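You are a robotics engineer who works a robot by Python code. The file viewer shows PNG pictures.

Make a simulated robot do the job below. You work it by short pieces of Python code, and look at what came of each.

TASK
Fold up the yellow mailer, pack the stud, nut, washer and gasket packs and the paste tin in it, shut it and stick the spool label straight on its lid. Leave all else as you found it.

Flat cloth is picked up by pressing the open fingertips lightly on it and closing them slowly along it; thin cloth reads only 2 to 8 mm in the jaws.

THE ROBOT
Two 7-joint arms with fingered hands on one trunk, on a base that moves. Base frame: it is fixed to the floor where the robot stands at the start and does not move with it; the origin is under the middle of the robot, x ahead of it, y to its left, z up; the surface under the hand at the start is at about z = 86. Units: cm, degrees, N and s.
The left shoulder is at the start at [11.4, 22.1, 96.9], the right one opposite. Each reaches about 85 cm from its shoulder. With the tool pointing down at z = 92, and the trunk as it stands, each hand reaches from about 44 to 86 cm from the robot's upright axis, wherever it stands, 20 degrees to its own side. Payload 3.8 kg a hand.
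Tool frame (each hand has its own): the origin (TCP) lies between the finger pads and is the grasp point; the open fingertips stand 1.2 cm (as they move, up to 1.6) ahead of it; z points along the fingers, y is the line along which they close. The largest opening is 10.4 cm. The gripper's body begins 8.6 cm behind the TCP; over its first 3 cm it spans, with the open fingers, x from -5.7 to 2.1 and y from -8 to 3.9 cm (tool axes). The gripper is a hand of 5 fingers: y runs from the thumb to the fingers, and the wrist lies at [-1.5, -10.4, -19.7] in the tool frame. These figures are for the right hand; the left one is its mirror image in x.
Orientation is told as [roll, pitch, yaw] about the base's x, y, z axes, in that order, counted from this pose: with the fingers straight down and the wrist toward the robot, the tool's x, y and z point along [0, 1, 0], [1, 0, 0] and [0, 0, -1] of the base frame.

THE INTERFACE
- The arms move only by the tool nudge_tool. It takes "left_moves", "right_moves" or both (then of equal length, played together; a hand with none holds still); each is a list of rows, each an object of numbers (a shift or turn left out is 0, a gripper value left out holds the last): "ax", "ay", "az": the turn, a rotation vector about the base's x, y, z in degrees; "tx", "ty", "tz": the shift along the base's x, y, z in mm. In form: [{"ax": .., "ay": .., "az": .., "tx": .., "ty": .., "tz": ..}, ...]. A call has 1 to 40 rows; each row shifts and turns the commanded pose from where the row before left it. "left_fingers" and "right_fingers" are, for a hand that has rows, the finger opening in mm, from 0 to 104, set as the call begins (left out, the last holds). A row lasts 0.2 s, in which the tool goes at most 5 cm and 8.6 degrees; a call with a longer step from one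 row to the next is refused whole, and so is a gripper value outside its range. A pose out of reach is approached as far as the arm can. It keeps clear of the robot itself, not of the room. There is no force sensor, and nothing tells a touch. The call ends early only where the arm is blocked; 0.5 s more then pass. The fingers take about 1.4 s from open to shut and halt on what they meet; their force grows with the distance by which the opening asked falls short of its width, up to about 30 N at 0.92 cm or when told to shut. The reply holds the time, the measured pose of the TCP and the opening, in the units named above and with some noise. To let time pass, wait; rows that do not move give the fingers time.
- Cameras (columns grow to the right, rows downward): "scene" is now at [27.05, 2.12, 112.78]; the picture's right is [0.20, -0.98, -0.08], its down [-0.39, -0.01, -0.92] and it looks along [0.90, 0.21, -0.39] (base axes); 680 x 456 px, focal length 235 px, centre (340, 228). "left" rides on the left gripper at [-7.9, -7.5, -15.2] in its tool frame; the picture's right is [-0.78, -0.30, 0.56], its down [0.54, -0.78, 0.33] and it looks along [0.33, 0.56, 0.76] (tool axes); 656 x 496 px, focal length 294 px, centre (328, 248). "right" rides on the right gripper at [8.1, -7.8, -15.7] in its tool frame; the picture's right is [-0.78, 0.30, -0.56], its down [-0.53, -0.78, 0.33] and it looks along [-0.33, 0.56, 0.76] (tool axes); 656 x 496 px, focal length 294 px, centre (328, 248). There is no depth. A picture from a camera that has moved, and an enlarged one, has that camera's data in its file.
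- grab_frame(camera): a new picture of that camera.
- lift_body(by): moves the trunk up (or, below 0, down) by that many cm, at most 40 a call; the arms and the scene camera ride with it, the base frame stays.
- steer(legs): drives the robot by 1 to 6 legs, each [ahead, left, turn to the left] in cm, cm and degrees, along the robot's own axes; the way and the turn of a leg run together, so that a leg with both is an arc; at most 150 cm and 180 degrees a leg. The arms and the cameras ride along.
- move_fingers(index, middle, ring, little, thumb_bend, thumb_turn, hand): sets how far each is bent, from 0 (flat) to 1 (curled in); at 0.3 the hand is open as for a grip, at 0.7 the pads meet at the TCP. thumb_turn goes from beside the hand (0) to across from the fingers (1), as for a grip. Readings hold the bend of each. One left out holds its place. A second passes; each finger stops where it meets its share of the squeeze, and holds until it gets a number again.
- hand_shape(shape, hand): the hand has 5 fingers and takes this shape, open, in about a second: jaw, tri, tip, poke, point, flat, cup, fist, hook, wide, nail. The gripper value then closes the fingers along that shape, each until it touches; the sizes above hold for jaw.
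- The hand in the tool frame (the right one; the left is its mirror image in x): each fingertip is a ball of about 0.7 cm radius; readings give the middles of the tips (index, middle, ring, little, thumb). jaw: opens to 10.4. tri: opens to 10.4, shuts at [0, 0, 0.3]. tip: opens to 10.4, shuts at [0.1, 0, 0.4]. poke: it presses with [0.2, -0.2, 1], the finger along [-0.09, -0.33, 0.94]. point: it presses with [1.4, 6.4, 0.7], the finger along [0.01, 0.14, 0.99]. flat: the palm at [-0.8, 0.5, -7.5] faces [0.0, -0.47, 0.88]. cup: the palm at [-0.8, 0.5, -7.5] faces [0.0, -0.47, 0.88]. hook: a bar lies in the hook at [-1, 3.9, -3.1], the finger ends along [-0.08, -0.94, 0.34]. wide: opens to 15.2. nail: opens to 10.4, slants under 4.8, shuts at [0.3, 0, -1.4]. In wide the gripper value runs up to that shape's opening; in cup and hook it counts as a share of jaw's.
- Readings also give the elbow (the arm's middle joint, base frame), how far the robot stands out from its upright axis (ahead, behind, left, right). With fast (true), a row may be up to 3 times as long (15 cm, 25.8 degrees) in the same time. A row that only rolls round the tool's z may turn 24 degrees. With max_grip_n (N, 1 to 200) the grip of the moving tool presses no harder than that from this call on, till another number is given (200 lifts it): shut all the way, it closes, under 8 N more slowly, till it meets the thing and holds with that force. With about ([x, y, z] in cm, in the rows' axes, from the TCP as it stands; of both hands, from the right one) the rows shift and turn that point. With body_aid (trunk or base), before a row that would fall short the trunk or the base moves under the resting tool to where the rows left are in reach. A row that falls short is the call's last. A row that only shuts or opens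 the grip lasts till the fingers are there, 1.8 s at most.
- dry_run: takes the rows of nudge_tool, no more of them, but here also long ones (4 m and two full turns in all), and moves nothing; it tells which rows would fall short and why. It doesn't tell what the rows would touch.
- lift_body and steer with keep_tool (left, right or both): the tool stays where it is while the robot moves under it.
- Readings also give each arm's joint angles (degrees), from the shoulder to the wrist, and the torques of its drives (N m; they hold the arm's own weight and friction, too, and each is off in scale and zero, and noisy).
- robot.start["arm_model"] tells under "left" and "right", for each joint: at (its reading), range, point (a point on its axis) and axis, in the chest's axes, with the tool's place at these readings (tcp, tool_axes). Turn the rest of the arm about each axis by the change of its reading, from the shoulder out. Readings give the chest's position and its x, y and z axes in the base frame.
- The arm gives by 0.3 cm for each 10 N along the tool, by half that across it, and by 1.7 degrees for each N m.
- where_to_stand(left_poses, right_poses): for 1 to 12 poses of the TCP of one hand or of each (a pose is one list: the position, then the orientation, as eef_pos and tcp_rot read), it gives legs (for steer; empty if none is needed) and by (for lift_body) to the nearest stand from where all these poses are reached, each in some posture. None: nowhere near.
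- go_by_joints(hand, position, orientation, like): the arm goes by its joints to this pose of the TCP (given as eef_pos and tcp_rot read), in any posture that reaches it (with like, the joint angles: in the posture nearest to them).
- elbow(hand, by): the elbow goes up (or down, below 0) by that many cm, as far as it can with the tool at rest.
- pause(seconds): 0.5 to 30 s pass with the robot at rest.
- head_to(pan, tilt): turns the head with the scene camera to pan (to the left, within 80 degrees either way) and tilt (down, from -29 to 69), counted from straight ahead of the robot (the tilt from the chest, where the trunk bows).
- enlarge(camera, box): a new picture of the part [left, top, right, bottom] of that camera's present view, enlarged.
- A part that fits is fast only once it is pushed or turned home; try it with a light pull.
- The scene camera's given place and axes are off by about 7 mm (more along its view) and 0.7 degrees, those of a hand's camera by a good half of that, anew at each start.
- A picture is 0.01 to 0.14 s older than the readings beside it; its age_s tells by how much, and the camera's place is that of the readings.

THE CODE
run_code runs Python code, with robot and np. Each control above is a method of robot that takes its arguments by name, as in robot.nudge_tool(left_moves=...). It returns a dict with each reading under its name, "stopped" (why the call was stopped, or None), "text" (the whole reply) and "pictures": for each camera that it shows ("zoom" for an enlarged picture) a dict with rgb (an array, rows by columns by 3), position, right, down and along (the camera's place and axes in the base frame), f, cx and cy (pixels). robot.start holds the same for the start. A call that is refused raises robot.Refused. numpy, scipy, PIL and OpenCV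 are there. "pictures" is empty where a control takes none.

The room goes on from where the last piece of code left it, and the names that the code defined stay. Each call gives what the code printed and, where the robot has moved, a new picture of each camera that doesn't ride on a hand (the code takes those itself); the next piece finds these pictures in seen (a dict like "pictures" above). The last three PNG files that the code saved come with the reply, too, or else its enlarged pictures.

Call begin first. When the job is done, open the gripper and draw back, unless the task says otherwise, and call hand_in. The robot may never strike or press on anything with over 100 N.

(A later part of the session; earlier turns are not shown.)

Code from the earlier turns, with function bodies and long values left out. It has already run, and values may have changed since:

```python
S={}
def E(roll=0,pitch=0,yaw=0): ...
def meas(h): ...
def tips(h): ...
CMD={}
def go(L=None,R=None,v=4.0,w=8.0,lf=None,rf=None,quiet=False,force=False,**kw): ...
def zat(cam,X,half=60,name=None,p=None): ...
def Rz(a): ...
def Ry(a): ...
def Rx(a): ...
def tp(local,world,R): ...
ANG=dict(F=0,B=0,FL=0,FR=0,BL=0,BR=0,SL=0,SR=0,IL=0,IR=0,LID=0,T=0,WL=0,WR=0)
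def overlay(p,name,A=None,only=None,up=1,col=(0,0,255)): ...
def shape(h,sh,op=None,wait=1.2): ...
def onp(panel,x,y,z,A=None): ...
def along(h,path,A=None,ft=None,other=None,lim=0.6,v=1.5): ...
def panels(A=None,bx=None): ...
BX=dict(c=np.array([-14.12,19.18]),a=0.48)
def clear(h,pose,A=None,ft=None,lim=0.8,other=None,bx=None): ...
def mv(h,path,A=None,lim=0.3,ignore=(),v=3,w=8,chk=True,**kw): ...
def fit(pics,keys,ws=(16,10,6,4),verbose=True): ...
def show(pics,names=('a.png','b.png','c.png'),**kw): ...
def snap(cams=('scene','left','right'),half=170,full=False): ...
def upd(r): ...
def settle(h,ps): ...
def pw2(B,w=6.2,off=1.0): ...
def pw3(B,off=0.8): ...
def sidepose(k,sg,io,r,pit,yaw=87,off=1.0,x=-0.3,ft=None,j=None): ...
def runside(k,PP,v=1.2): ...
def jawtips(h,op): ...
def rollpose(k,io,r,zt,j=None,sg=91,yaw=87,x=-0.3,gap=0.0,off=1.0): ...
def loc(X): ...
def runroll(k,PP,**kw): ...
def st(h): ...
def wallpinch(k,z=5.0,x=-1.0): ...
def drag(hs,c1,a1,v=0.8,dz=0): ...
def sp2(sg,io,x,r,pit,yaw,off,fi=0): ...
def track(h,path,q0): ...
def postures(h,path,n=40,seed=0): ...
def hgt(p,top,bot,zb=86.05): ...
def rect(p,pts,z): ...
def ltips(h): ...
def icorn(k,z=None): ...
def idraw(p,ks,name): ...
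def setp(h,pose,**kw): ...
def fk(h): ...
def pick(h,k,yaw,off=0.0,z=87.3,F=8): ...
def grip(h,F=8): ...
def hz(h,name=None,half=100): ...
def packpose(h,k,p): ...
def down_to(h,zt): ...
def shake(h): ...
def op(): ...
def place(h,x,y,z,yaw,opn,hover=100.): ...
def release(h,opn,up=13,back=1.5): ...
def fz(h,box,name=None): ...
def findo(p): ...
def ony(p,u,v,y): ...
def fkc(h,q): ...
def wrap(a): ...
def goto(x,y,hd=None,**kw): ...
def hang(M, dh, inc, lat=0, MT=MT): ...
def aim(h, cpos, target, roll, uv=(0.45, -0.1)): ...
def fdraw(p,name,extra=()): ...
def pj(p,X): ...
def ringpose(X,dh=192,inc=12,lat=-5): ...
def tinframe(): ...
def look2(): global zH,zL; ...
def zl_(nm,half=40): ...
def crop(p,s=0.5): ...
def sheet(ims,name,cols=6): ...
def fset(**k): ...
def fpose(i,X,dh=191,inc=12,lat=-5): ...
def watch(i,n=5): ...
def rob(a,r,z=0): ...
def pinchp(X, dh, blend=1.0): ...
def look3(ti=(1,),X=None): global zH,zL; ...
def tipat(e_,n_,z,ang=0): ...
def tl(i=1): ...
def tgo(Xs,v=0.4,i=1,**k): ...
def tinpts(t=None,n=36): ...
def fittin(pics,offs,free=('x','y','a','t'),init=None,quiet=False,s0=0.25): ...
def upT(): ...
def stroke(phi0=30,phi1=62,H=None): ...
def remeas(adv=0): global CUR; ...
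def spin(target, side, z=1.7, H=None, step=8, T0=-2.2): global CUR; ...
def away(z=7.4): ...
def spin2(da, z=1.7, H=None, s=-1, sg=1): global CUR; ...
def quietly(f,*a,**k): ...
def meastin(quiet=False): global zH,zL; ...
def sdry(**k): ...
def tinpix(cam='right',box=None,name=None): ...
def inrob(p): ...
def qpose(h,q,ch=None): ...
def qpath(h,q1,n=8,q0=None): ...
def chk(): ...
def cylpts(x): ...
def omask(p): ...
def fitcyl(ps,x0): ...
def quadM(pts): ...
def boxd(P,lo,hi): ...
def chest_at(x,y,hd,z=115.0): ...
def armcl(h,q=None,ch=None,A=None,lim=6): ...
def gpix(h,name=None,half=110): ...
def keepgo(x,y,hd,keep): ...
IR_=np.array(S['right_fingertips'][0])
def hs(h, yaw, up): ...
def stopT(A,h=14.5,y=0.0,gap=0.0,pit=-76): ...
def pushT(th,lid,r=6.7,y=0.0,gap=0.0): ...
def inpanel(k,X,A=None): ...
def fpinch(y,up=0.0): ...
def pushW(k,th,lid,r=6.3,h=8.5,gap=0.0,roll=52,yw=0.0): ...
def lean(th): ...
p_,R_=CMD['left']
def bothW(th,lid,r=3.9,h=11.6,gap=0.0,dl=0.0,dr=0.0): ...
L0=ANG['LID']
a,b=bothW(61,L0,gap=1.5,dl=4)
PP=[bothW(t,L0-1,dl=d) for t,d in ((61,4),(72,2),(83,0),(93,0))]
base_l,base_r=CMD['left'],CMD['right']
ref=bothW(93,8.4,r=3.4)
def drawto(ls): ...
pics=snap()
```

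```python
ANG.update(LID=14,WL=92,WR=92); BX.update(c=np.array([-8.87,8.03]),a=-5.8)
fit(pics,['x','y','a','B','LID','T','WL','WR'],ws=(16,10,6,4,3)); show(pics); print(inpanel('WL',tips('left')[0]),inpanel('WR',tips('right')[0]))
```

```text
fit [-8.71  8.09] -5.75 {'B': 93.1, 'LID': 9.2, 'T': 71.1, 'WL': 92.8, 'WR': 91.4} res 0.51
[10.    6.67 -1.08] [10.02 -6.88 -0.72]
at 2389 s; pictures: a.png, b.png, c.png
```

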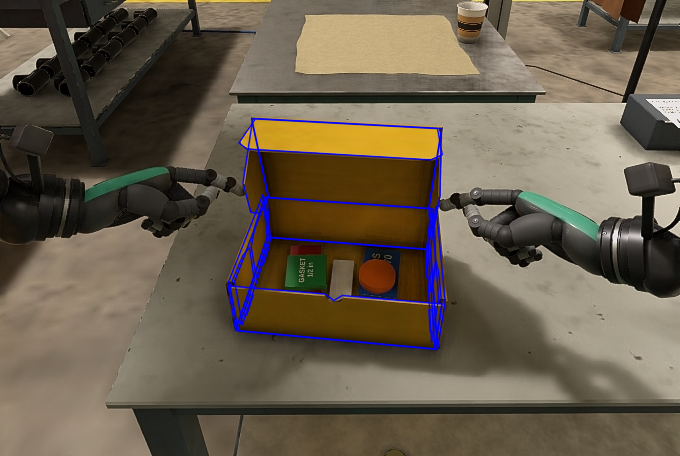

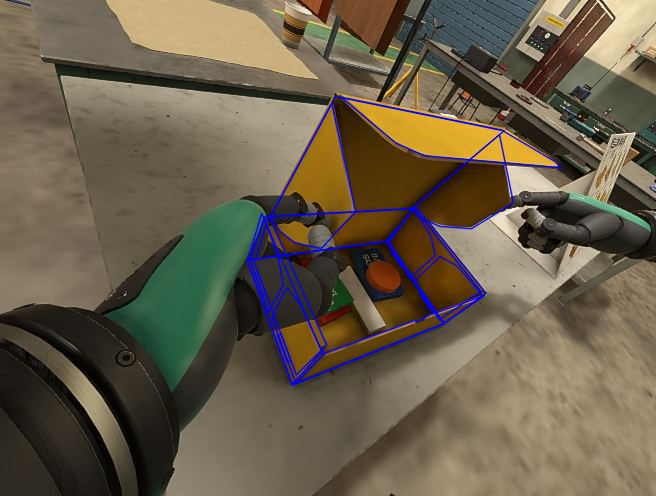

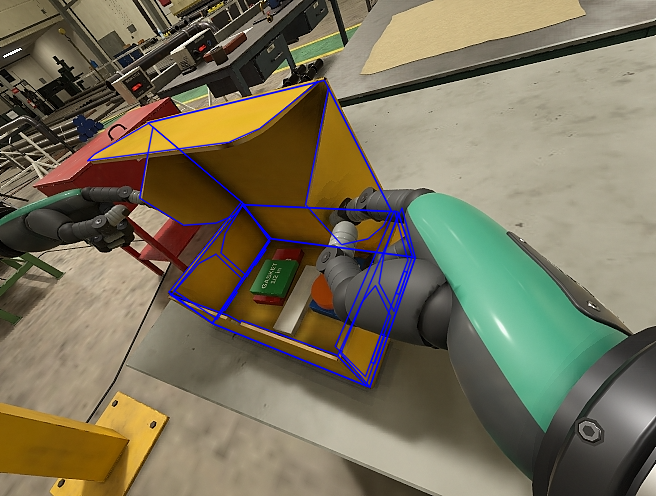

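```python
l_,r_=CMD['left'],CMD['right']; oy=Rz(BX['a'])@np.array([0,1.,0]); ox=Rz(BX['a'])@np.array([1.,0,0])
go(L=[(l_[0]+0.8*ox+1.0*oy+[0,0,.5],l_[1]),(l_[0]+1.5*ox+5.5*oy+[0,0,.5],l_[1])],R=[(r_[0]+0.8*ox-1.0*oy+[0,0,.5],r_[1]),(r_[0]+1.5*ox-5.5*oy+[0,0,.5],r_[1])],v=0.6,quiet=True); upd(robot.pause(seconds=0.8))
pics=snap(); ANG.update(WL=68,WR=66,LID=6)
overlay(pics[0],'a.png'); fit(pics,['x','y','a','B','LID','T','WL','WR'],ws=(24,16,10,6,4)); show(pics)
```

```text
fit [-8.74  8.09] -5.88 {'B': 92.4, 'LID': 5.4, 'T': 70.1, 'WL': 69.1, 'WR': 68.4} res 0.57
at 2393 s; pictures: scene, a.png, b.png, c.png
```

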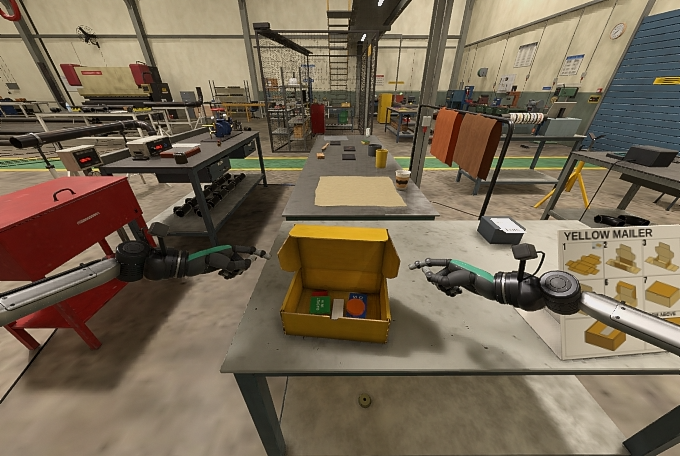

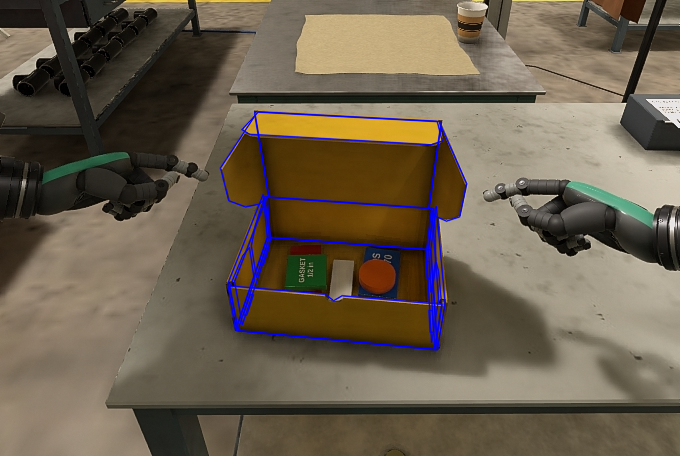

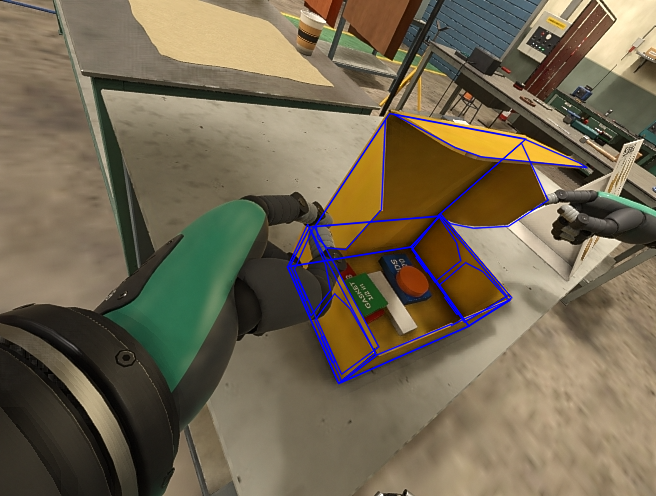

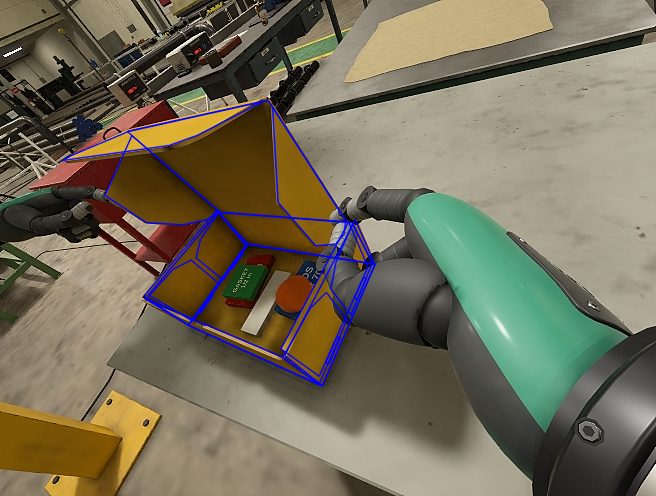

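```python
l_,r_=CMD['left'],CMD['right']
go(L=[(l_[0]+[0,3,10],Rz(-30)@Rx(-20)@E(0,0,0))],R=[(r_[0]+[0,-3,10],Rz(24)@Rx(20)@E(0,0,0))],v=3,w=7,quiet=True)
upd(robot.hand_shape(hand='left',shape='jaw')); shape('right','jaw',None,1.5)
go(L=(None,None),R=(None,None),lf=44,rf=44,quiet=True); upd(robot.pause(seconds=1.5))
print(S['left_fingertips'],S['right_fingertips'])
FT={h:np.array(S[h+'_fingertips']) for h in ('left','right')}
def corner(k,lid,th=93,out=0.0,up=0.0,back=0.0,yaw=34,hh=12.3,follow=1.0):
    h='left' if k=='L' else 'right'; s=1 if k=='L' else -1
    A={'LID':lid,'W'+k:th}; M=panels(A)['LID'][0]; tot=lid+ANG['B']-90
    # lid axes: M[:,0] along lid, M[:,1] = box y, M[:,2] inside normal
    R=Rz(BX['a'])@Ry(-tot*follow)@E(0,0,-s*yaw)
    Rl=M[:3,:3].T@R; ti,tt=Rl@FT[h][0],Rl@FT[h][4]
    zc=-0.85-back-ti[2]; r=zc+tt[2]
    yc=s*(11.7+0.85/np.sin(np.radians(th))+r/np.tan(np.radians(th))+out)-tt[1]
    xc=hh+up-tt[0]
    return (M@np.array([xc,yc,zc,1]))[:3],R
for lid in (5,25,45):
    for k,h in (('L','left'),('R','right')):
        p=corner(k,lid); A={'LID':lid,'WL':93,'WR':93}
        print(lid,k,p[0].round(1),clear(h,p,A,lim=1.0),inpanel('W'+k,p[0]+p[1]@FT[h][4],A),inpanel('LID',p[0]+p[1]@FT[h][0],A))
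for k,h in (('L','left'),('R','right')):
    print(clear(h,corner(k,5,th=66,out=0.3,back=0.5),lim=1.0))
print(sdry(L=[corner('L',5,th=66,out=0.3,back=0.5,up=6)]+[corner('L',l) for l in (5,25,45)],R=[corner('R',5,th=66,out=0.3,back=0.5,up=6)]+[corner('R',l) for l in (5,25,45)]))
```

```text
[[-0.61, 2.84, 0.36], [1.14, 3.0, 0.36], [2.74, 3.02, 0.09], [4.19, 3.2, -1.21], [-0.05, -2.94, 0.35]] [[0.6, 2.9, 0.38], [-1.09, 3.08, 0.46], [-2.72, 2.97, 0.04], [-4.26, 3.15, -1.15], [0.0, -3.05, 0.29]]
5 L [ -2.6  18.3 107.1] {'LID:idxT': -0.0, 'WL:thT': -0.0, 'WL:th': 0.3, 'LID:idx': 0.4, 'T:th': 0.4, 'T:idx': 1.0} [12.3   3.59 -0.85] [12.29  8.66 -0.85]
5 R [ -4.8  -3.  107.1] {'LID:idxT': -0.0, 'WR:thT': 0.0, 'WR:th': 0.3, 'LID:idx': 0.4, 'T:th': 0.4, 'T:idx': 0.9} [12.3  -3.71 -0.85] [12.21 -8.53 -0.85]
25 L [ -6.6  18.7 105.4] {'LID:idxT': 0.0, 'WL:thT': 0.0, 'WL:th': 0.3, 'LID:idx': 0.4, 'T:th': 0.4, 'T:idx': 1.0} [12.3   3.59 -0.85] [12.29  8.66 -0.85]
25 R [ -8.8  -2.6 105.4] {'LID:idxT': 0.0, 'WR:thT': 0.0, 'WR:th': 0.3, 'LID:idx': 0.4, 'T:th': 0.4, 'T:idx': 0.9} [12.3  -3.71 -0.85] [12.21 -8.53 -0.85]
45 L [ -9.8  19.  102.4] {'LID:idxT': 0.0, 'WL:thT': 0.0, 'WL:th': 0.3, 'LID:idx': 0.4, 'T:th': 0.4, 'T:idx': 1.0} [12.3   3.59 -0.85] [12.29  8.66 -0.85]
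45 R [-12.   -2.3 102.4] {'LID:idxT': 0.0, 'WR:thT': 0.0, 'WR:th': 0.3, 'LID:idx': 0.4, 'T:th': 0.4, 'T:idx': 0.9} [12.3  -3.71 -0.85] [12.21 -8.53 -0.85]
{'WL:thT': 0.5, 'WL:th': 0.5, 'LID:idxT': 0.6, 'WL:idxT': 0.9}
{'WR:thT': 0.5, 'WR:th': 0.5, 'LID:idxT': 0.6, 'WR:idxT': 1.0}
every row is in reach
at 2401 s; pictures: scene
```

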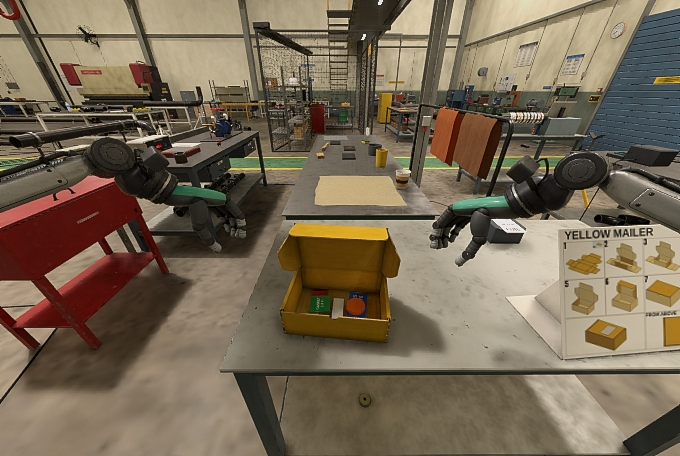

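```python
def corner(k,lid,th=93,out=0.0,up=0.0,back=0.0,yaw=34,hh=12.0,follow=1.0,roll=16):
    h='left' if k=='L' else 'right'; s=1 if k=='L' else -1
    A={'LID':lid,'W'+k:th}; M=panels(A)['LID'][0]; tot=lid+ANG['B']-90
    R=Rz(BX['a'])@Ry(-tot*follow)@Rx(-s*roll)@E(0,0,-s*yaw)
    Rl=M[:3,:3].T@R; ti,tt=Rl@FT[h][0],Rl@FT[h][4]
    zc=-0.85-back-ti[2]; r=zc+tt[2]
    yc=s*(11.7+0.85/np.sin(np.radians(th))+r/np.tan(np.radians(th))+out)-tt[1]
    xc=hh+up-tt[0]
    return (M@np.array([xc,yc,zc,1]))[:3],R
L0=ANG['LID']
for k,h in (('L','left'),('R','right')):
    p=corner(k,45); A={'LID':45,'WL':93,'WR':93}
    print(k,clear(h,p,A,lim=1.0),inpanel('W'+k,p[0]+p[1]@FT[h][4],A),inpanel('LID',p[0]+p[1]@FT[h][0],A))
pre={k:[corner(k,L0,th=68,out=4,back=0.7,up=2),corner(k,L0,th=68,out=0.6,back=0.6)] for k in 'LR'}
print(along('left',pre['L'],lim=1.0),along('right',pre['R'],lim=1.0))
print(sdry(L=pre['L']+[corner('L',l) for l in (5,25,45)],R=pre['R']+[corner('R',l) for l in (5,25,45)]))
go(L=pre['L'][:1],R=pre['R'][:1],v=2,w=5,quiet=True); upd(robot.pause(seconds=0.5)); settle('left',pre['L'][0]); settle('right',pre['R'][0])
go(L=pre['L'][1:],R=pre['R'][1:],v=1,w=5,quiet=True)
go(L=[corner('L',L0,th=t,back=0.5) for t in (70,80,92)],R=[corner('R',L0,th=t,back=0.5) for t in (70,80,92)],v=0.4,w=3); upd(robot.pause(seconds=0.5))
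ANG.update(WL=91,WR=91)
pics=snap(); fit(pics,['x','y','a','LID','WL','WR']); show(pics)
print(inpanel('WL',tips('left')[4]),inpanel('LID',tips('left')[0]),inpanel('WR',tips('right')[4]),inpanel('LID',tips('right')[0]))
```

```text
L {'LID:idxT': -0.0, 'WL:thT': -0.0, 'LID:idx': 0.4, 'WL:th': 0.6, 'T:idx': 0.9} [12.    3.59 -0.85] [13.01  8.81 -0.85]
R {'LID:idxT': -0.0, 'WR:thT': 0.0, 'LID:idx': 0.4, 'WR:th': 0.6, 'T:idx': 0.9} [12.   -3.71 -0.85] [12.97 -8.65 -0.85]
(12, {'LID:idxT': (0.6, 11), 'WL:idxT': (0.7, 10), 'WL:thT': (0.6, 11), 'WL:th': (0.9, 11)}) (12, {'LID:idxT': (0.6, 10), 'WR:idxT': (0.6, 10), 'WR:thT': (0.6, 11), 'WR:th': (0.9, 11)})
every row is in reach
left p [ -2.17  18.55 107.36] eul [ -9. -15. -40.] err [-0.03  0.08  0.05] [ 0.4  0.3 -0.1] open 4.49 q [ 86.  42. -82.  77. 102. -42. -12.]
right p [ -4.48  -3.26 107.19] eul [  9. -15.  28.] err [-0.05  0.02 -0.09] [-0.1  0.2  0.1] open 4.43 q [ 72.  47. -65.  92.  72. -47.  16.]
fit [-8.71  8.14] -5.69 {'LID': 4.7, 'WL': 87.7, 'WR': 87.3} res 0.67
[12.06  3.35 -0.82] [13.05  8.87 -1.15] [11.8  -3.53 -0.68] [12.89 -8.78 -1.05]
at 2408 s; pictures: scene, a.png, b.png, c.png
```

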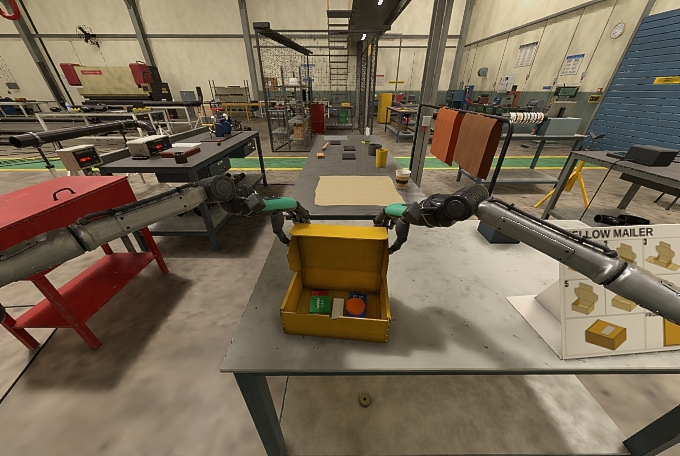

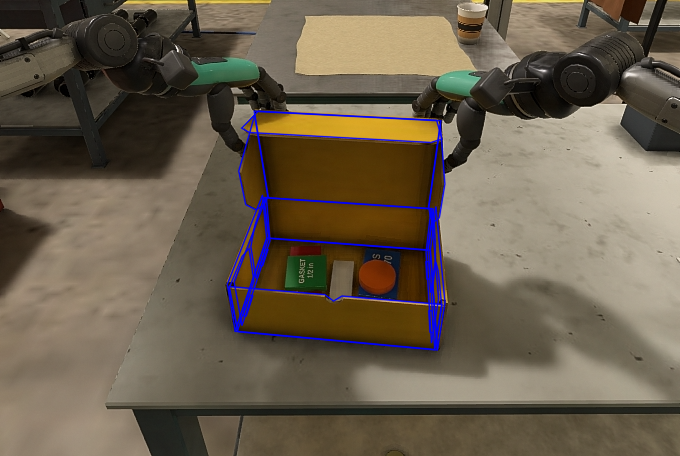

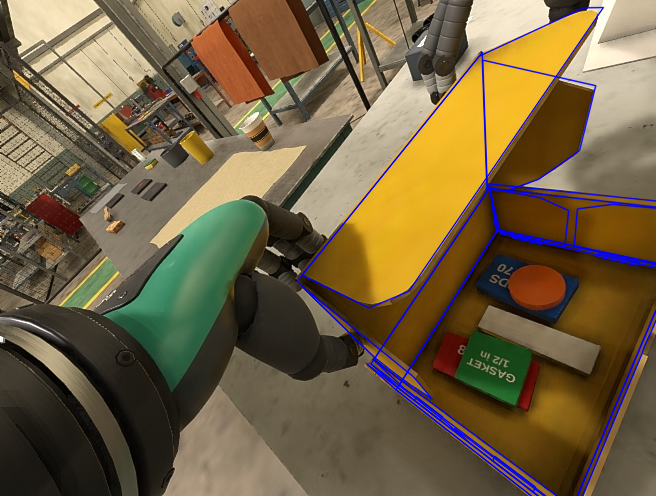

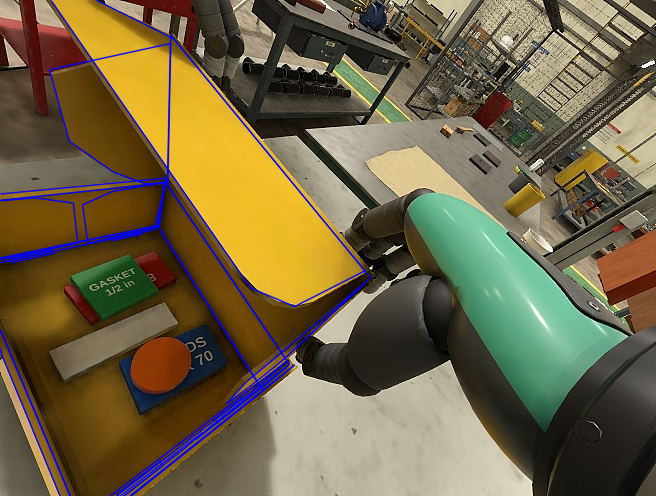

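```python
TH=98
go(L=[corner('L',L0,th=TH,back=0.3)],R=[corner('R',L0,th=TH,back=0.3)],v=0.25,w=3,quiet=True)
go(L=[corner('L',l,th=TH) for l in (10,16,23)],R=[corner('R',l,th=TH) for l in (10,16,23)],v=0.45,w=2); upd(robot.pause(seconds=0.5))
ANG.update(WL=93,WR=93,LID=22)
pics=snap(); fit(pics,['x','y','a','LID','WL','WR']); show(pics)
print(inpanel('WL',tips('left')[4]),inpanel('LID',tips('left')[0]),inpanel('WR',tips('right')[4]),inpanel('LID',tips('right')[0]))
```

```text
left p [ -6.3   18.69 105.7 ] eul [  2. -29. -44.] err [ 0.01  0.14 -0.09] [ 0.2 -0.  -0. ] open 4.43 q [ 81.  56. -87. 100.  76. -18.   5.]
right p [ -8.61  -2.47 105.63] eul [ -2. -30.  33.] err [-0.17 -0.06 -0.11] [-0.1  0.   0.1] open 4.58 q [ 58.  56. -63. 112.  38. -34.  35.]
fit [-8.96  8.08] -6.21 {'LID': 22.4, 'WL': 93.8, 'WR': 98.9} res 0.56
[11.92  3.63 -0.81] [12.88  8.74 -0.82] [11.91 -3.47 -0.87] [12.88 -8.21 -0.84]
at 2412 s; pictures: scene, a.png, b.png, c.png
```

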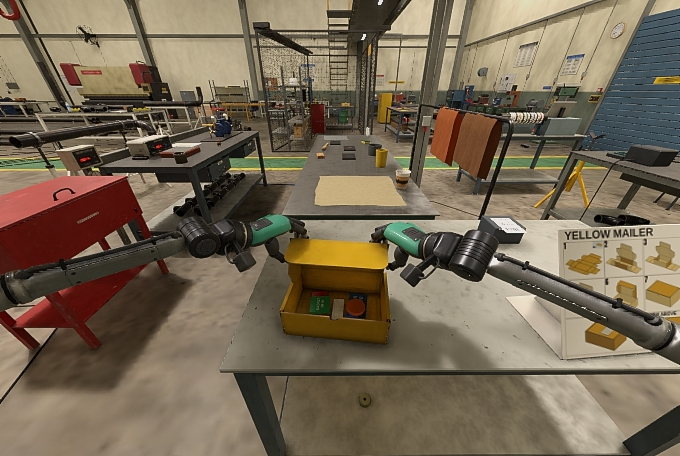

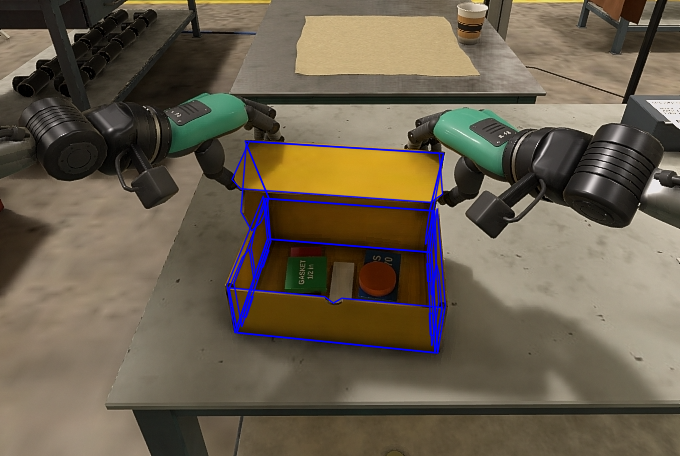

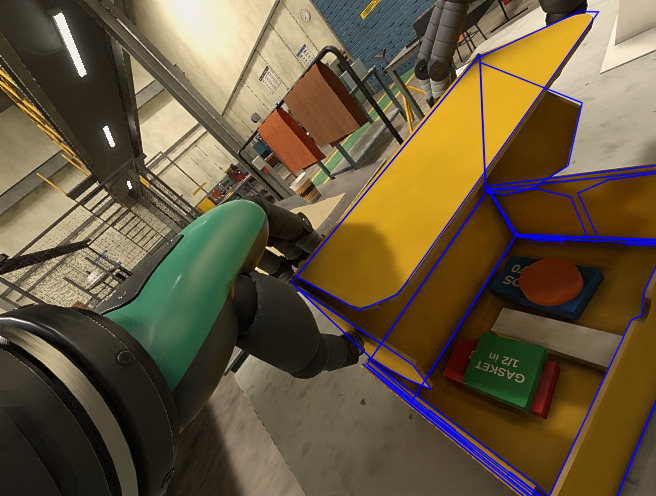

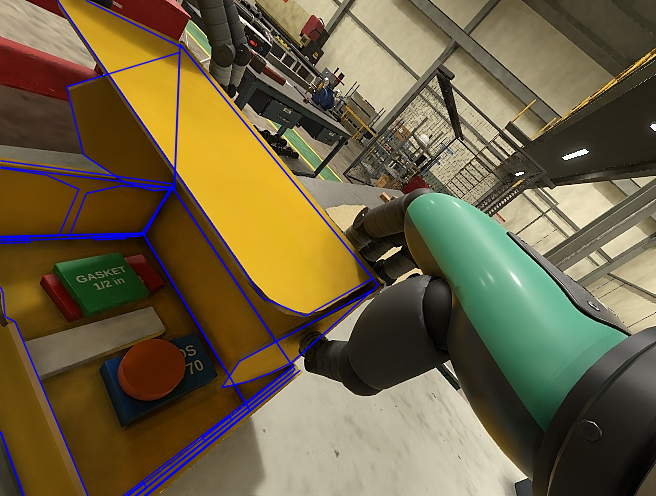

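```python
ls=(29,36,43,50)
go(L=[corner('L',l,th=96,follow=f) for l,f in zip(ls,(1,.95,.9,.85))],R=[corner('R',l,th=94,follow=f) for l,f in zip(ls,(1,.95,.9,.85))],v=0.45,w=2); upd(robot.pause(seconds=0.5))
ANG.update(WL=93,WR=93,LID=49)
pics=snap(); fit(pics,['x','y','a','B','LID','T','WL','WR']); show(pics)
print(inpanel('WL',tips('left')[4]),inpanel('LID',tips('left')[0]),inpanel('WR',tips('right')[4]),inpanel('LID',tips('right')[0]))
```

```text
left p [-10.49  19.14 101.45] eul [ 18. -44. -54.] err [-0.04  0.11  0.05] [0.1 0.1 0. ] open 4.36 q [ 35.  57. -51. 110.  24.  -6.  23.]
right p [-13.03  -2.32 101.23] eul [-18. -44.  42.] err [-0.25 -0.03 -0.1 ] [-0.   0.2  0.3] open 4.09 q [ 26.  55. -47. 121. -16. -26.  57.]
fit [-8.98  7.89] -6.37 {'B': 94.1, 'LID': 47.4, 'T': 72.6, 'WL': 88.3, 'WR': 93.2} res 0.89
[11.93  3.81 -0.64] [12.3   8.92 -0.79] [11.84 -3.91 -0.7 ] [12.27 -8.39 -0.66]
at 2416 s; pictures: scene, a.png, b.png, c.png
```

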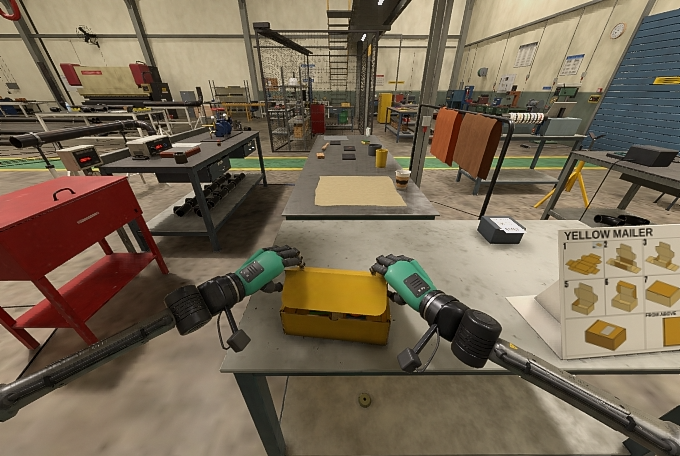

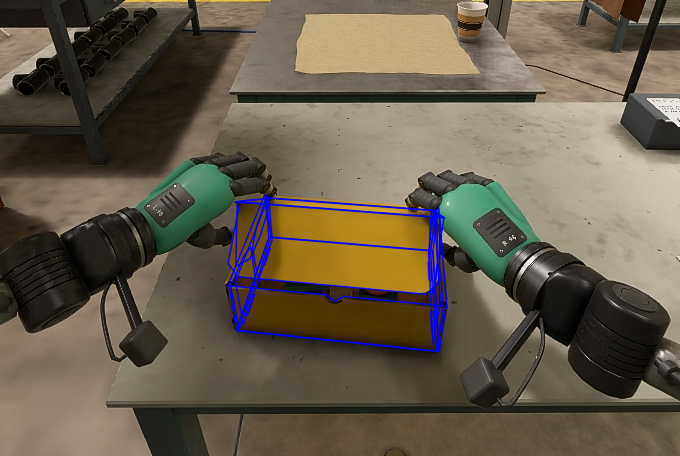

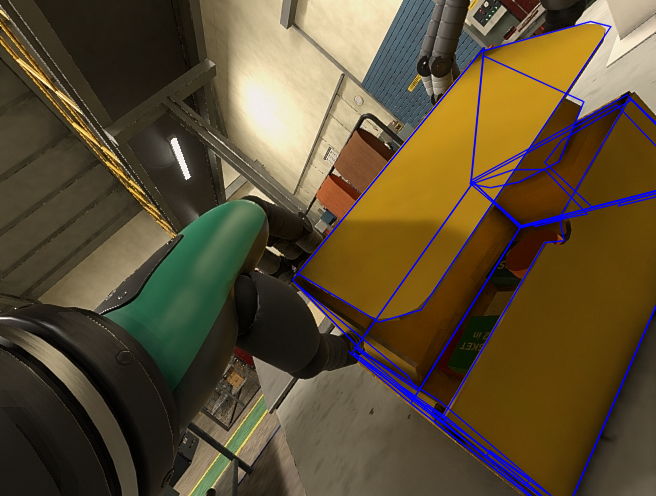

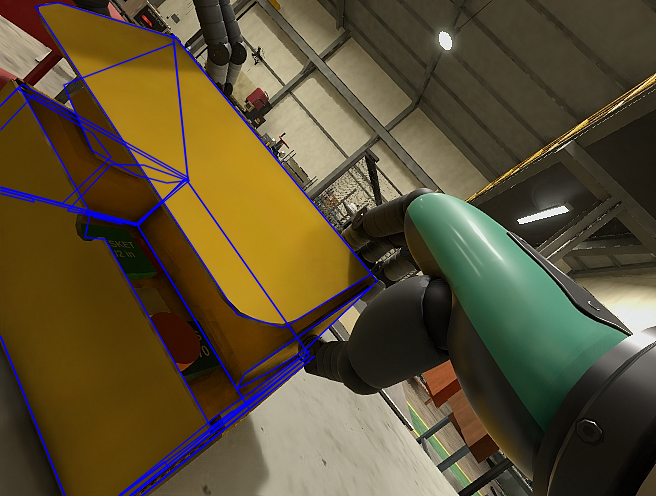

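```python
oy=Rz(BX['a'])@np.array([0,1.,0]); nl=-panels()['LID'][0][:3,2]
l_,r_=CMD['left'],CMD['right']
go(L=[(l_[0]+0.6*oy,l_[1])],R=[(r_[0]-0.6*oy,r_[1])],v=0.3,quiet=True)
go(R=[(r_[0]-1.0*oy+1.5*nl,r_[1]),(r_[0]-7*oy+2.5*nl,r_[1])],v=0.8,quiet=True)
shape('right','point',None,2.0)
ANG.update(WL=89,WR=89)
pics=snap(); fit(pics,['x','y','a','B','F','LID','T']); show(pics)
def pushT2(th,lid,r=6.2,y=2.0,gap=0.0,pit=-42):
    A={'T':th,'LID':lid}; return tp(IR_,onp('T',r,y,-0.85-gap,A),E(0,pit,18))
for th,l in ((70,47),(90,47),(110,49),(110,56)):
    p=pushT2(th,l); print(p[0].round(1),clear('right',p,{'T':th,'LID':l},lim=2,other=CMD['left']),loc(onp('T',8,0,-0.15,{'T':th,'LID':l})),loc(onp('F',-8.55,2,0.15)))
```

```text
fit [-8.91  8.01] -6.39 {'B': 93.4, 'F': 89.1, 'LID': 48.2, 'T': 70.9} res 0.91
[-22.9   8.4  98.2] {'T:idxT': 0.0, 'T:idx': 1.0} [-11.48  -0.    14.75] [-8.23  2.    8.55]
[-21.7   8.3  96.4] {'T:idxT': 0.0, 'T:idx': 1.0} [-9.72 -0.   12.6 ] [-8.23  2.    8.55]
[-20.2   8.1  94.5] {'T:idxT': 0.0, 'T:idx': 0.8} [-7.42  0.   10.66] [-8.23  2.    8.55]
[-20.5   8.1  92.7] {'T:idxT': 0.0, 'T:idx': 0.8, 'F:idxT': 1.4} [-7.56 -0.    8.79] [-8.23  2.    8.55]
at 2423 s; pictures: scene, a.png, b.png, c.png
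```

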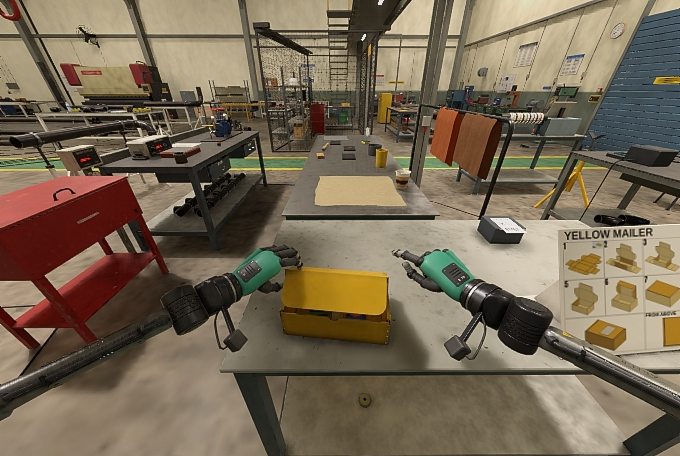

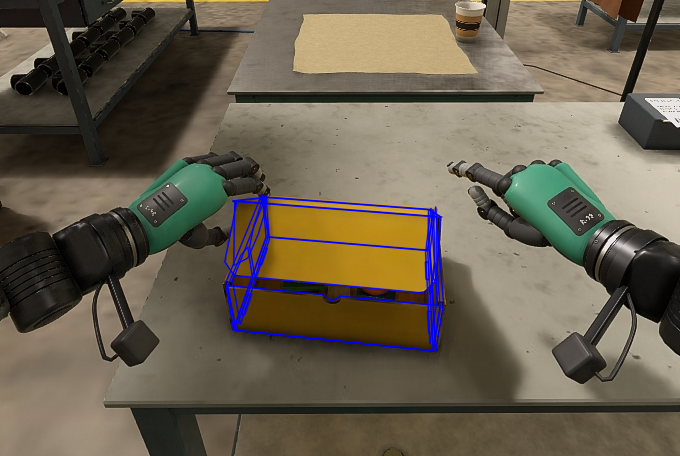

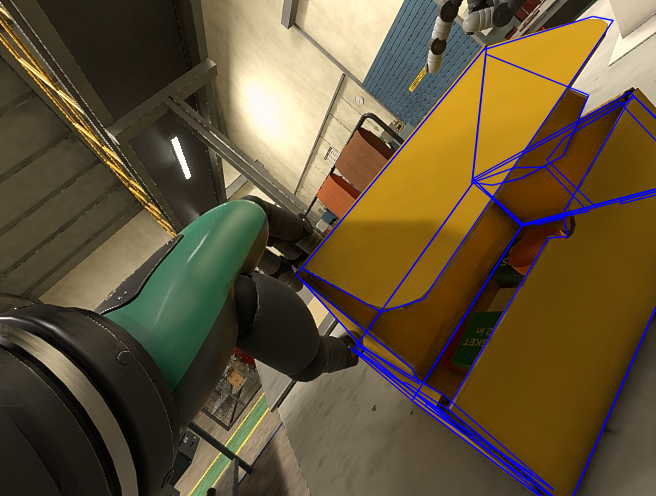

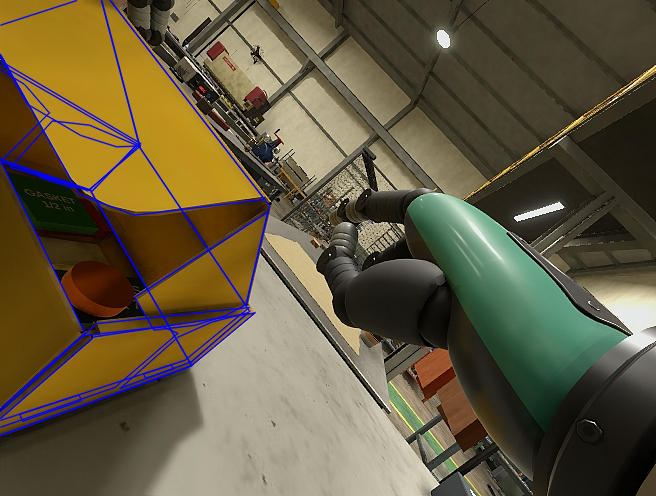

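```python
LD0=ANG['LID']
pa_=pushT2(71,LD0,gap=4,y=-14); pb_=pushT2(71,LD0,gap=2.0); pc_=pushT2(71,LD0,gap=0.6)
print(sdry(R=[pa_,pb_,pc_,pushT2(90,LD0),pushT2(108,LD0+2),pushT2(108,60)]),along('right',[pa_,pb_,pc_],other=CMD['left'],lim=1.5))
mv('right',[pa_,pb_],v=2,w=5); upd(robot.pause(seconds=0.5)); settle('right',pb_)
go(R=[pc_]+[pushT2(t,LD0+d) for t,d in ((71,0),(80,0),(90,0.3),(100,0.6),(108,1))],v=0.5,w=3); upd(robot.pause(seconds=0.5))
ANG.update(T=106)
pics=snap(); fit(pics,['x','y','a','B','LID','T']); show(pics); print(inpanel('T',tips('right')[0]),inpanel('LID',tips('left')[0]))
```

```text
right hand would fall short: row 1, 2 (row 1: joint 4 at its end (1 is at the shoulder); short by 2.1 cm and 2.0 degrees; another posture of the arm reaches the last pose; with body_aid the robot looks for a place from which the rows are in reach) (23, {'T:idxT': (0.6, 22)})
DRY: right hand would fall short: row 7, 8 (row 7: joint 4 at its end (1 is at the shoulder); short by 0.3 cm and 0.0 degrees; another posture of the arm reaches the last pose; with body_aid the robot looks for a place from which the rows are in reach)
right fingertips at the last pose, as now bent (base frame): [[43.2, 78.2, 103.6], [35.8, 72.4, 103.2], [35.9, 70.9, 103.4], [36.1, 69.6, 103.7], [39.2, 76.9, 103.4]]
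Traceback (most recent call last):
  File "code309", line 5, in <module>
    mv('right',[pa_,pb_],v=2,w=5); upd(robot.pause(seconds=0.5)); settle('right',pb_)
    ~~^^^^^^^^^^^^^^^^^^^^^^^^^^^
  File "code61", line 9, in mv
    return go(**{h[0].upper():path},v=v,w=w,**kw)
  File "code13", line 27, in go
    print('DRY:',d['text']);raise Stop()
                            ^^^^^^^^^^^^
Stop
at 2423 s; pictures: scene
```

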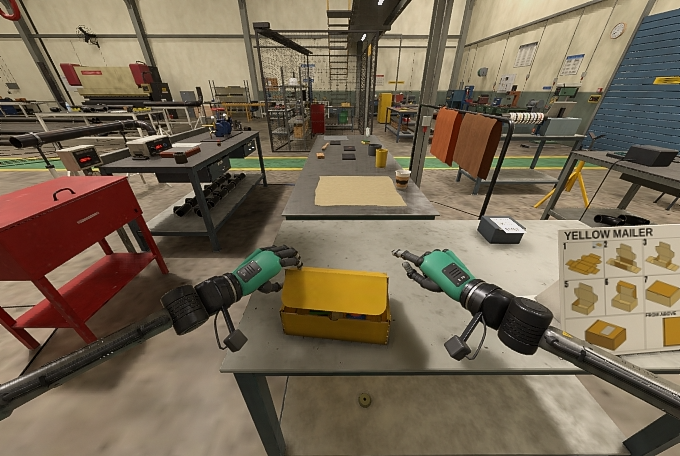

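```python
def pT(th,lid,r=6.2,y=2.0,gap=0.0,pit=-42,yaw=18):
    A={'T':th,'LID':lid}; return tp(IR_,onp('T',r,y,-0.85-gap,A),E(0,pit,yaw))
pb_=pT(71,LD0,gap=2.0); pc_=pT(71,LD0,gap=0.6)
for pa_ in [pT(71,LD0,r=3,gap=2.5,y=-12,pit=-30,yaw=35),pT(71,LD0,r=2,gap=2.5,y=-10,pit=-25,yaw=25),pT(71,LD0,r=3,gap=2.5,y=-8,pit=-40,yaw=35)]:
    print(sdry(R=[pa_,pb_,pc_,pT(90,LD0),pT(108,LD0+2),pT(108,60)]),along('right',[pa_,pb_,pc_],other=CMD['left'],lim=1.5))
```

```text
every row is in reach (20, {'LID:idxT': (1.2, 4), 'T:idxT': (0.6, 19)})
every row is in reach (19, {'LID:idxT': (1.4, 4), 'T:idxT': (0.6, 18)})
every row is in reach (18, {'LID:idxT': (1.1, 4), 'T:idxT': (0.6, 17)})
at 2423 s; pictures: scene
```

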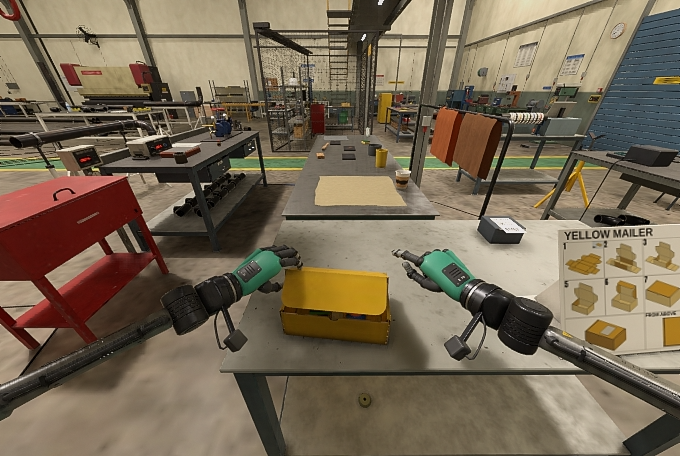

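```python
pa_=pT(71,LD0,r=2,gap=2.5,y=-10,pit=-25,yaw=25)
mv('right',[pa_,pb_],v=2,w=5); upd(robot.pause(seconds=0.5)); settle('right',pb_)
go(R=[pc_]+[pT(t,LD0+d) for t,d in ((71,0),(80,0),(90,0.3),(100,0.6),(108,1))],v=0.5,w=3); upd(robot.pause(seconds=0.5))
ANG.update(T=106)
pics=snap(); fit(pics,['x','y','a','B','LID','T']); show(pics); print(inpanel('T',tips('right')[0]),inpanel('LID',tips('left')[0]))
```

```text
right p [-20.39   8.06  94.85] eul [ -0. -42.  18.] err [-0.02 -0.04  0.26] [-0.1 -0.2  0.4] open 0.0 q [ 22.  38. -63. 122. -39. -52.  75.]
fit [-9.    8.06] -6.12 {'B': 93.6, 'LID': 50.6, 'T': 106.8} res 0.87
[ 5.5   2.06 -0.75] [12.25  9.29 -1.3 ]
at 2431 s; pictures: scene, a.png, b.png, c.png
```

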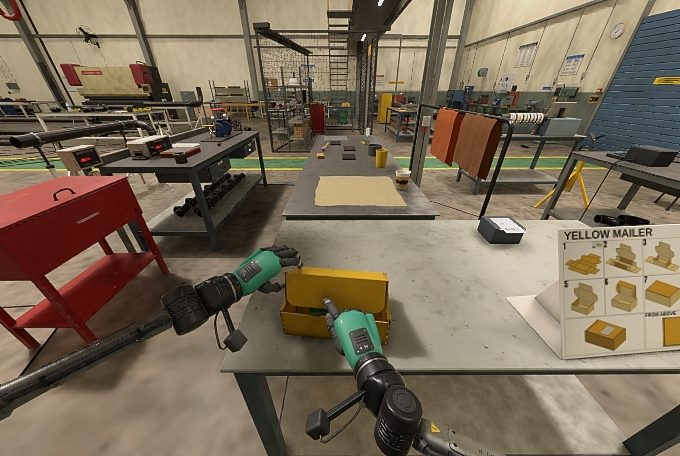

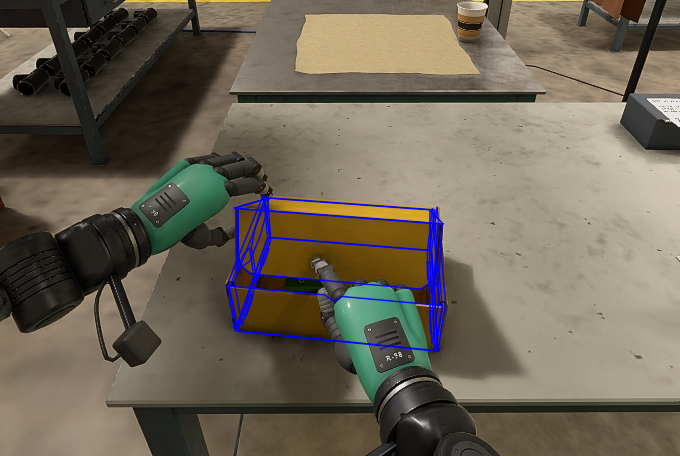

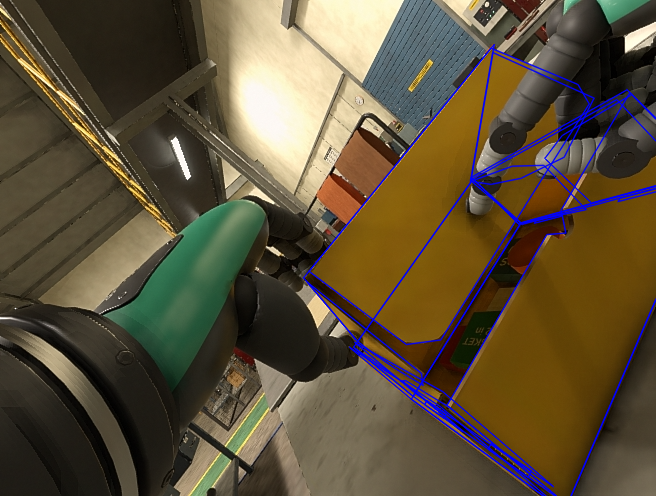

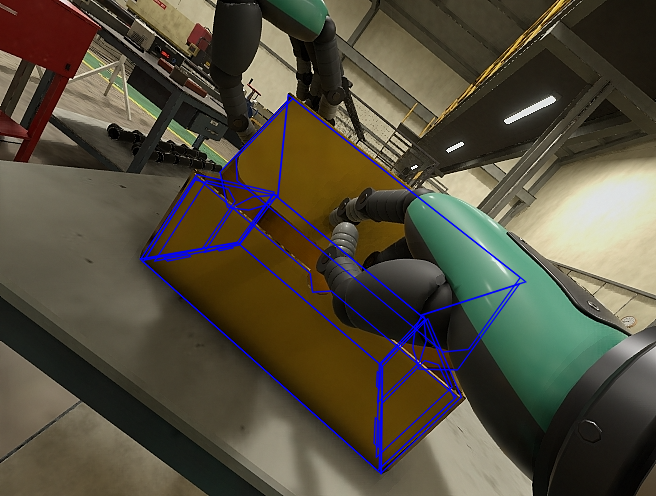

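```python
print(loc(onp('T',8,0,-0.15)),loc(onp('F',-8.55,2,0.15)))
def lidpt(l,h=12.25,y=9.3): return onp('LID',h,y,-0.8,{'LID':l})
l_=CMD['left']; r_=CMD['right']; tL=tips('left')[0]; tR=tips('right')[0]
def stepLT(seq,v=0.4):
    PL=[(l_[0]+lidpt(l)-tL,l_[1]) for l,t in seq]
    PR=[(r_[0]+onp('T',5.5,2.06,-0.75,{'LID':l,'T':t})-tR,r_[1]) for l,t in seq]
    go(L=PL,R=PR,v=v,quiet=True); upd(robot.pause(seconds=0.5))
stepLT([(53,108),(56,109)]); ANG.update(LID=56,T=109)
pics=snap(); fit(pics,['x','y','a','B','LID','T']); overlay(pics[0],'a.png'); print(inpanel('T',tips('right')[0]),inpanel('LID',tips('left')[0]))
print(loc(onp('T',8,0,-0.15)),loc(onp('F',-8.55,2,0.15)))
zat('left',onp('F',-8.5,8,0),100,'b.png'); zat('scene',onp('F',-8.5,0,0),70,'c.png')
```

```text
[-7.93 -0.   10.32] [-8.23  2.    8.55]
fit [-8.9   8.05] -6.62 {'B': 92.5, 'LID': 58.3, 'T': 99.9} res 0.81
[ 5.73  1.83 -0.08] [12.39  9.18 -1.03]
[-8.79 -0.    8.8 ] [-8.23  2.    8.55]
at 2433 s; pictures: scene, a.png, b.png, c.png
```

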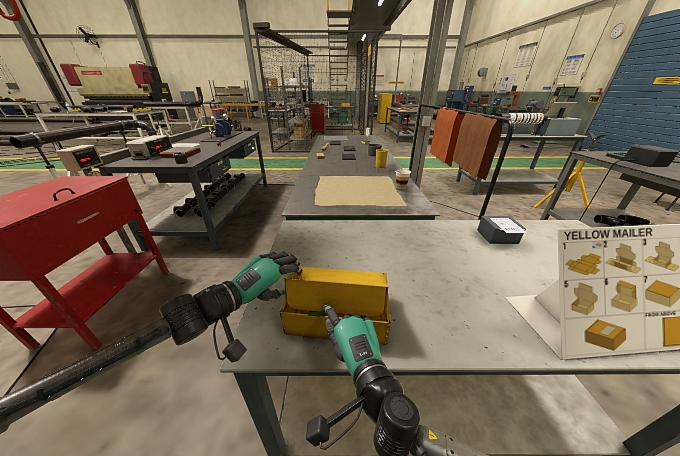

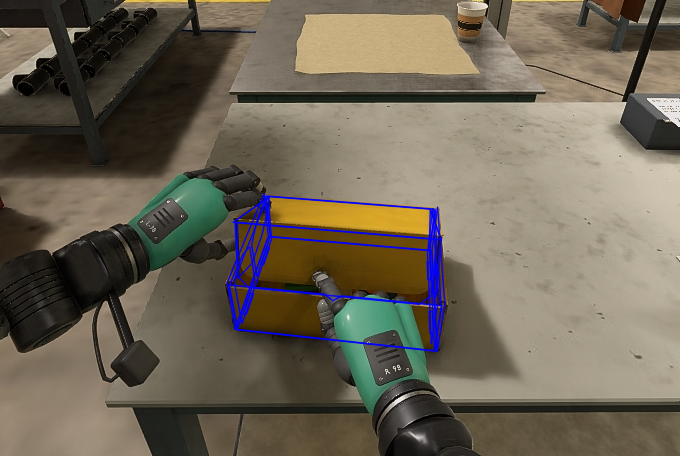

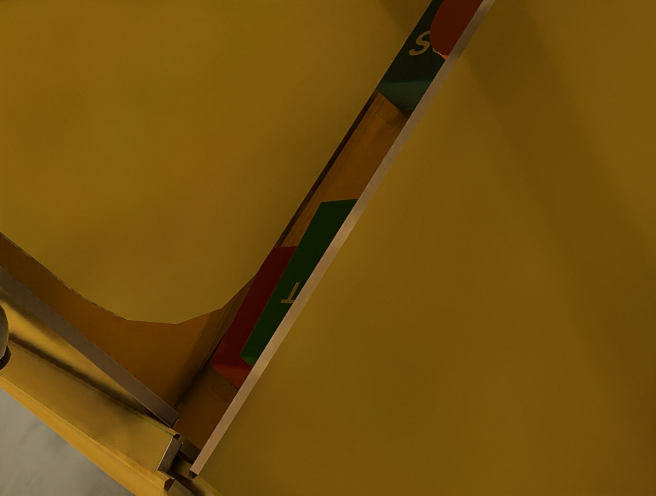

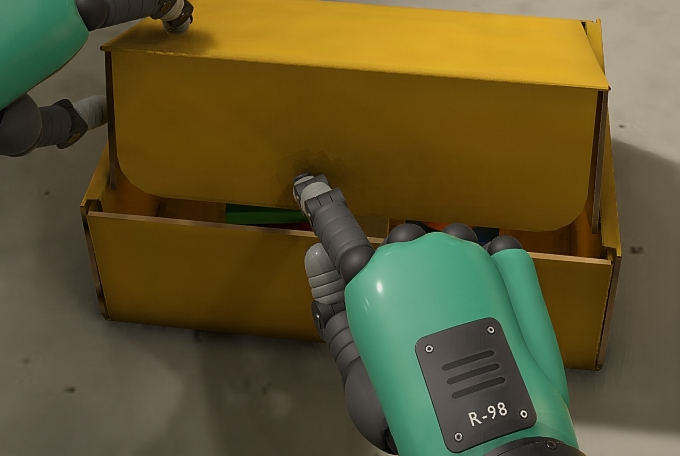

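```python
ANG.update(B=93.6,LID=56,T=109); BX.update(c=np.array([-9.0,8.06]),a=-6.12)
stepLT([(59,109),(62,108)]); ANG.update(LID=62,T=108)
print(inpanel('T',tips('right')[0]),inpanel('LID',tips('left')[0]),clear('left',meas('left'),lim=1),clear('right',meas('right'),lim=1))
zat('left',onp('F',-8.5,8,0),100,'b.png'); zat('scene',onp('F',-8.5,0,0),70,'c.png')
```

```text
[ 5.64  2.11 -0.71] [12.24  9.23 -0.97] {'LID:idxT': 0.1, 'WL:thT': 0.2, 'WL:th': 0.7, 'LID:idx': 0.9} {'T:idxT': -0.1, 'F:idxT': 0.2, 'T:idx': 0.6, 'F:idx': 0.9}
at 2436 s; pictures: scene, b.png, c.png
```

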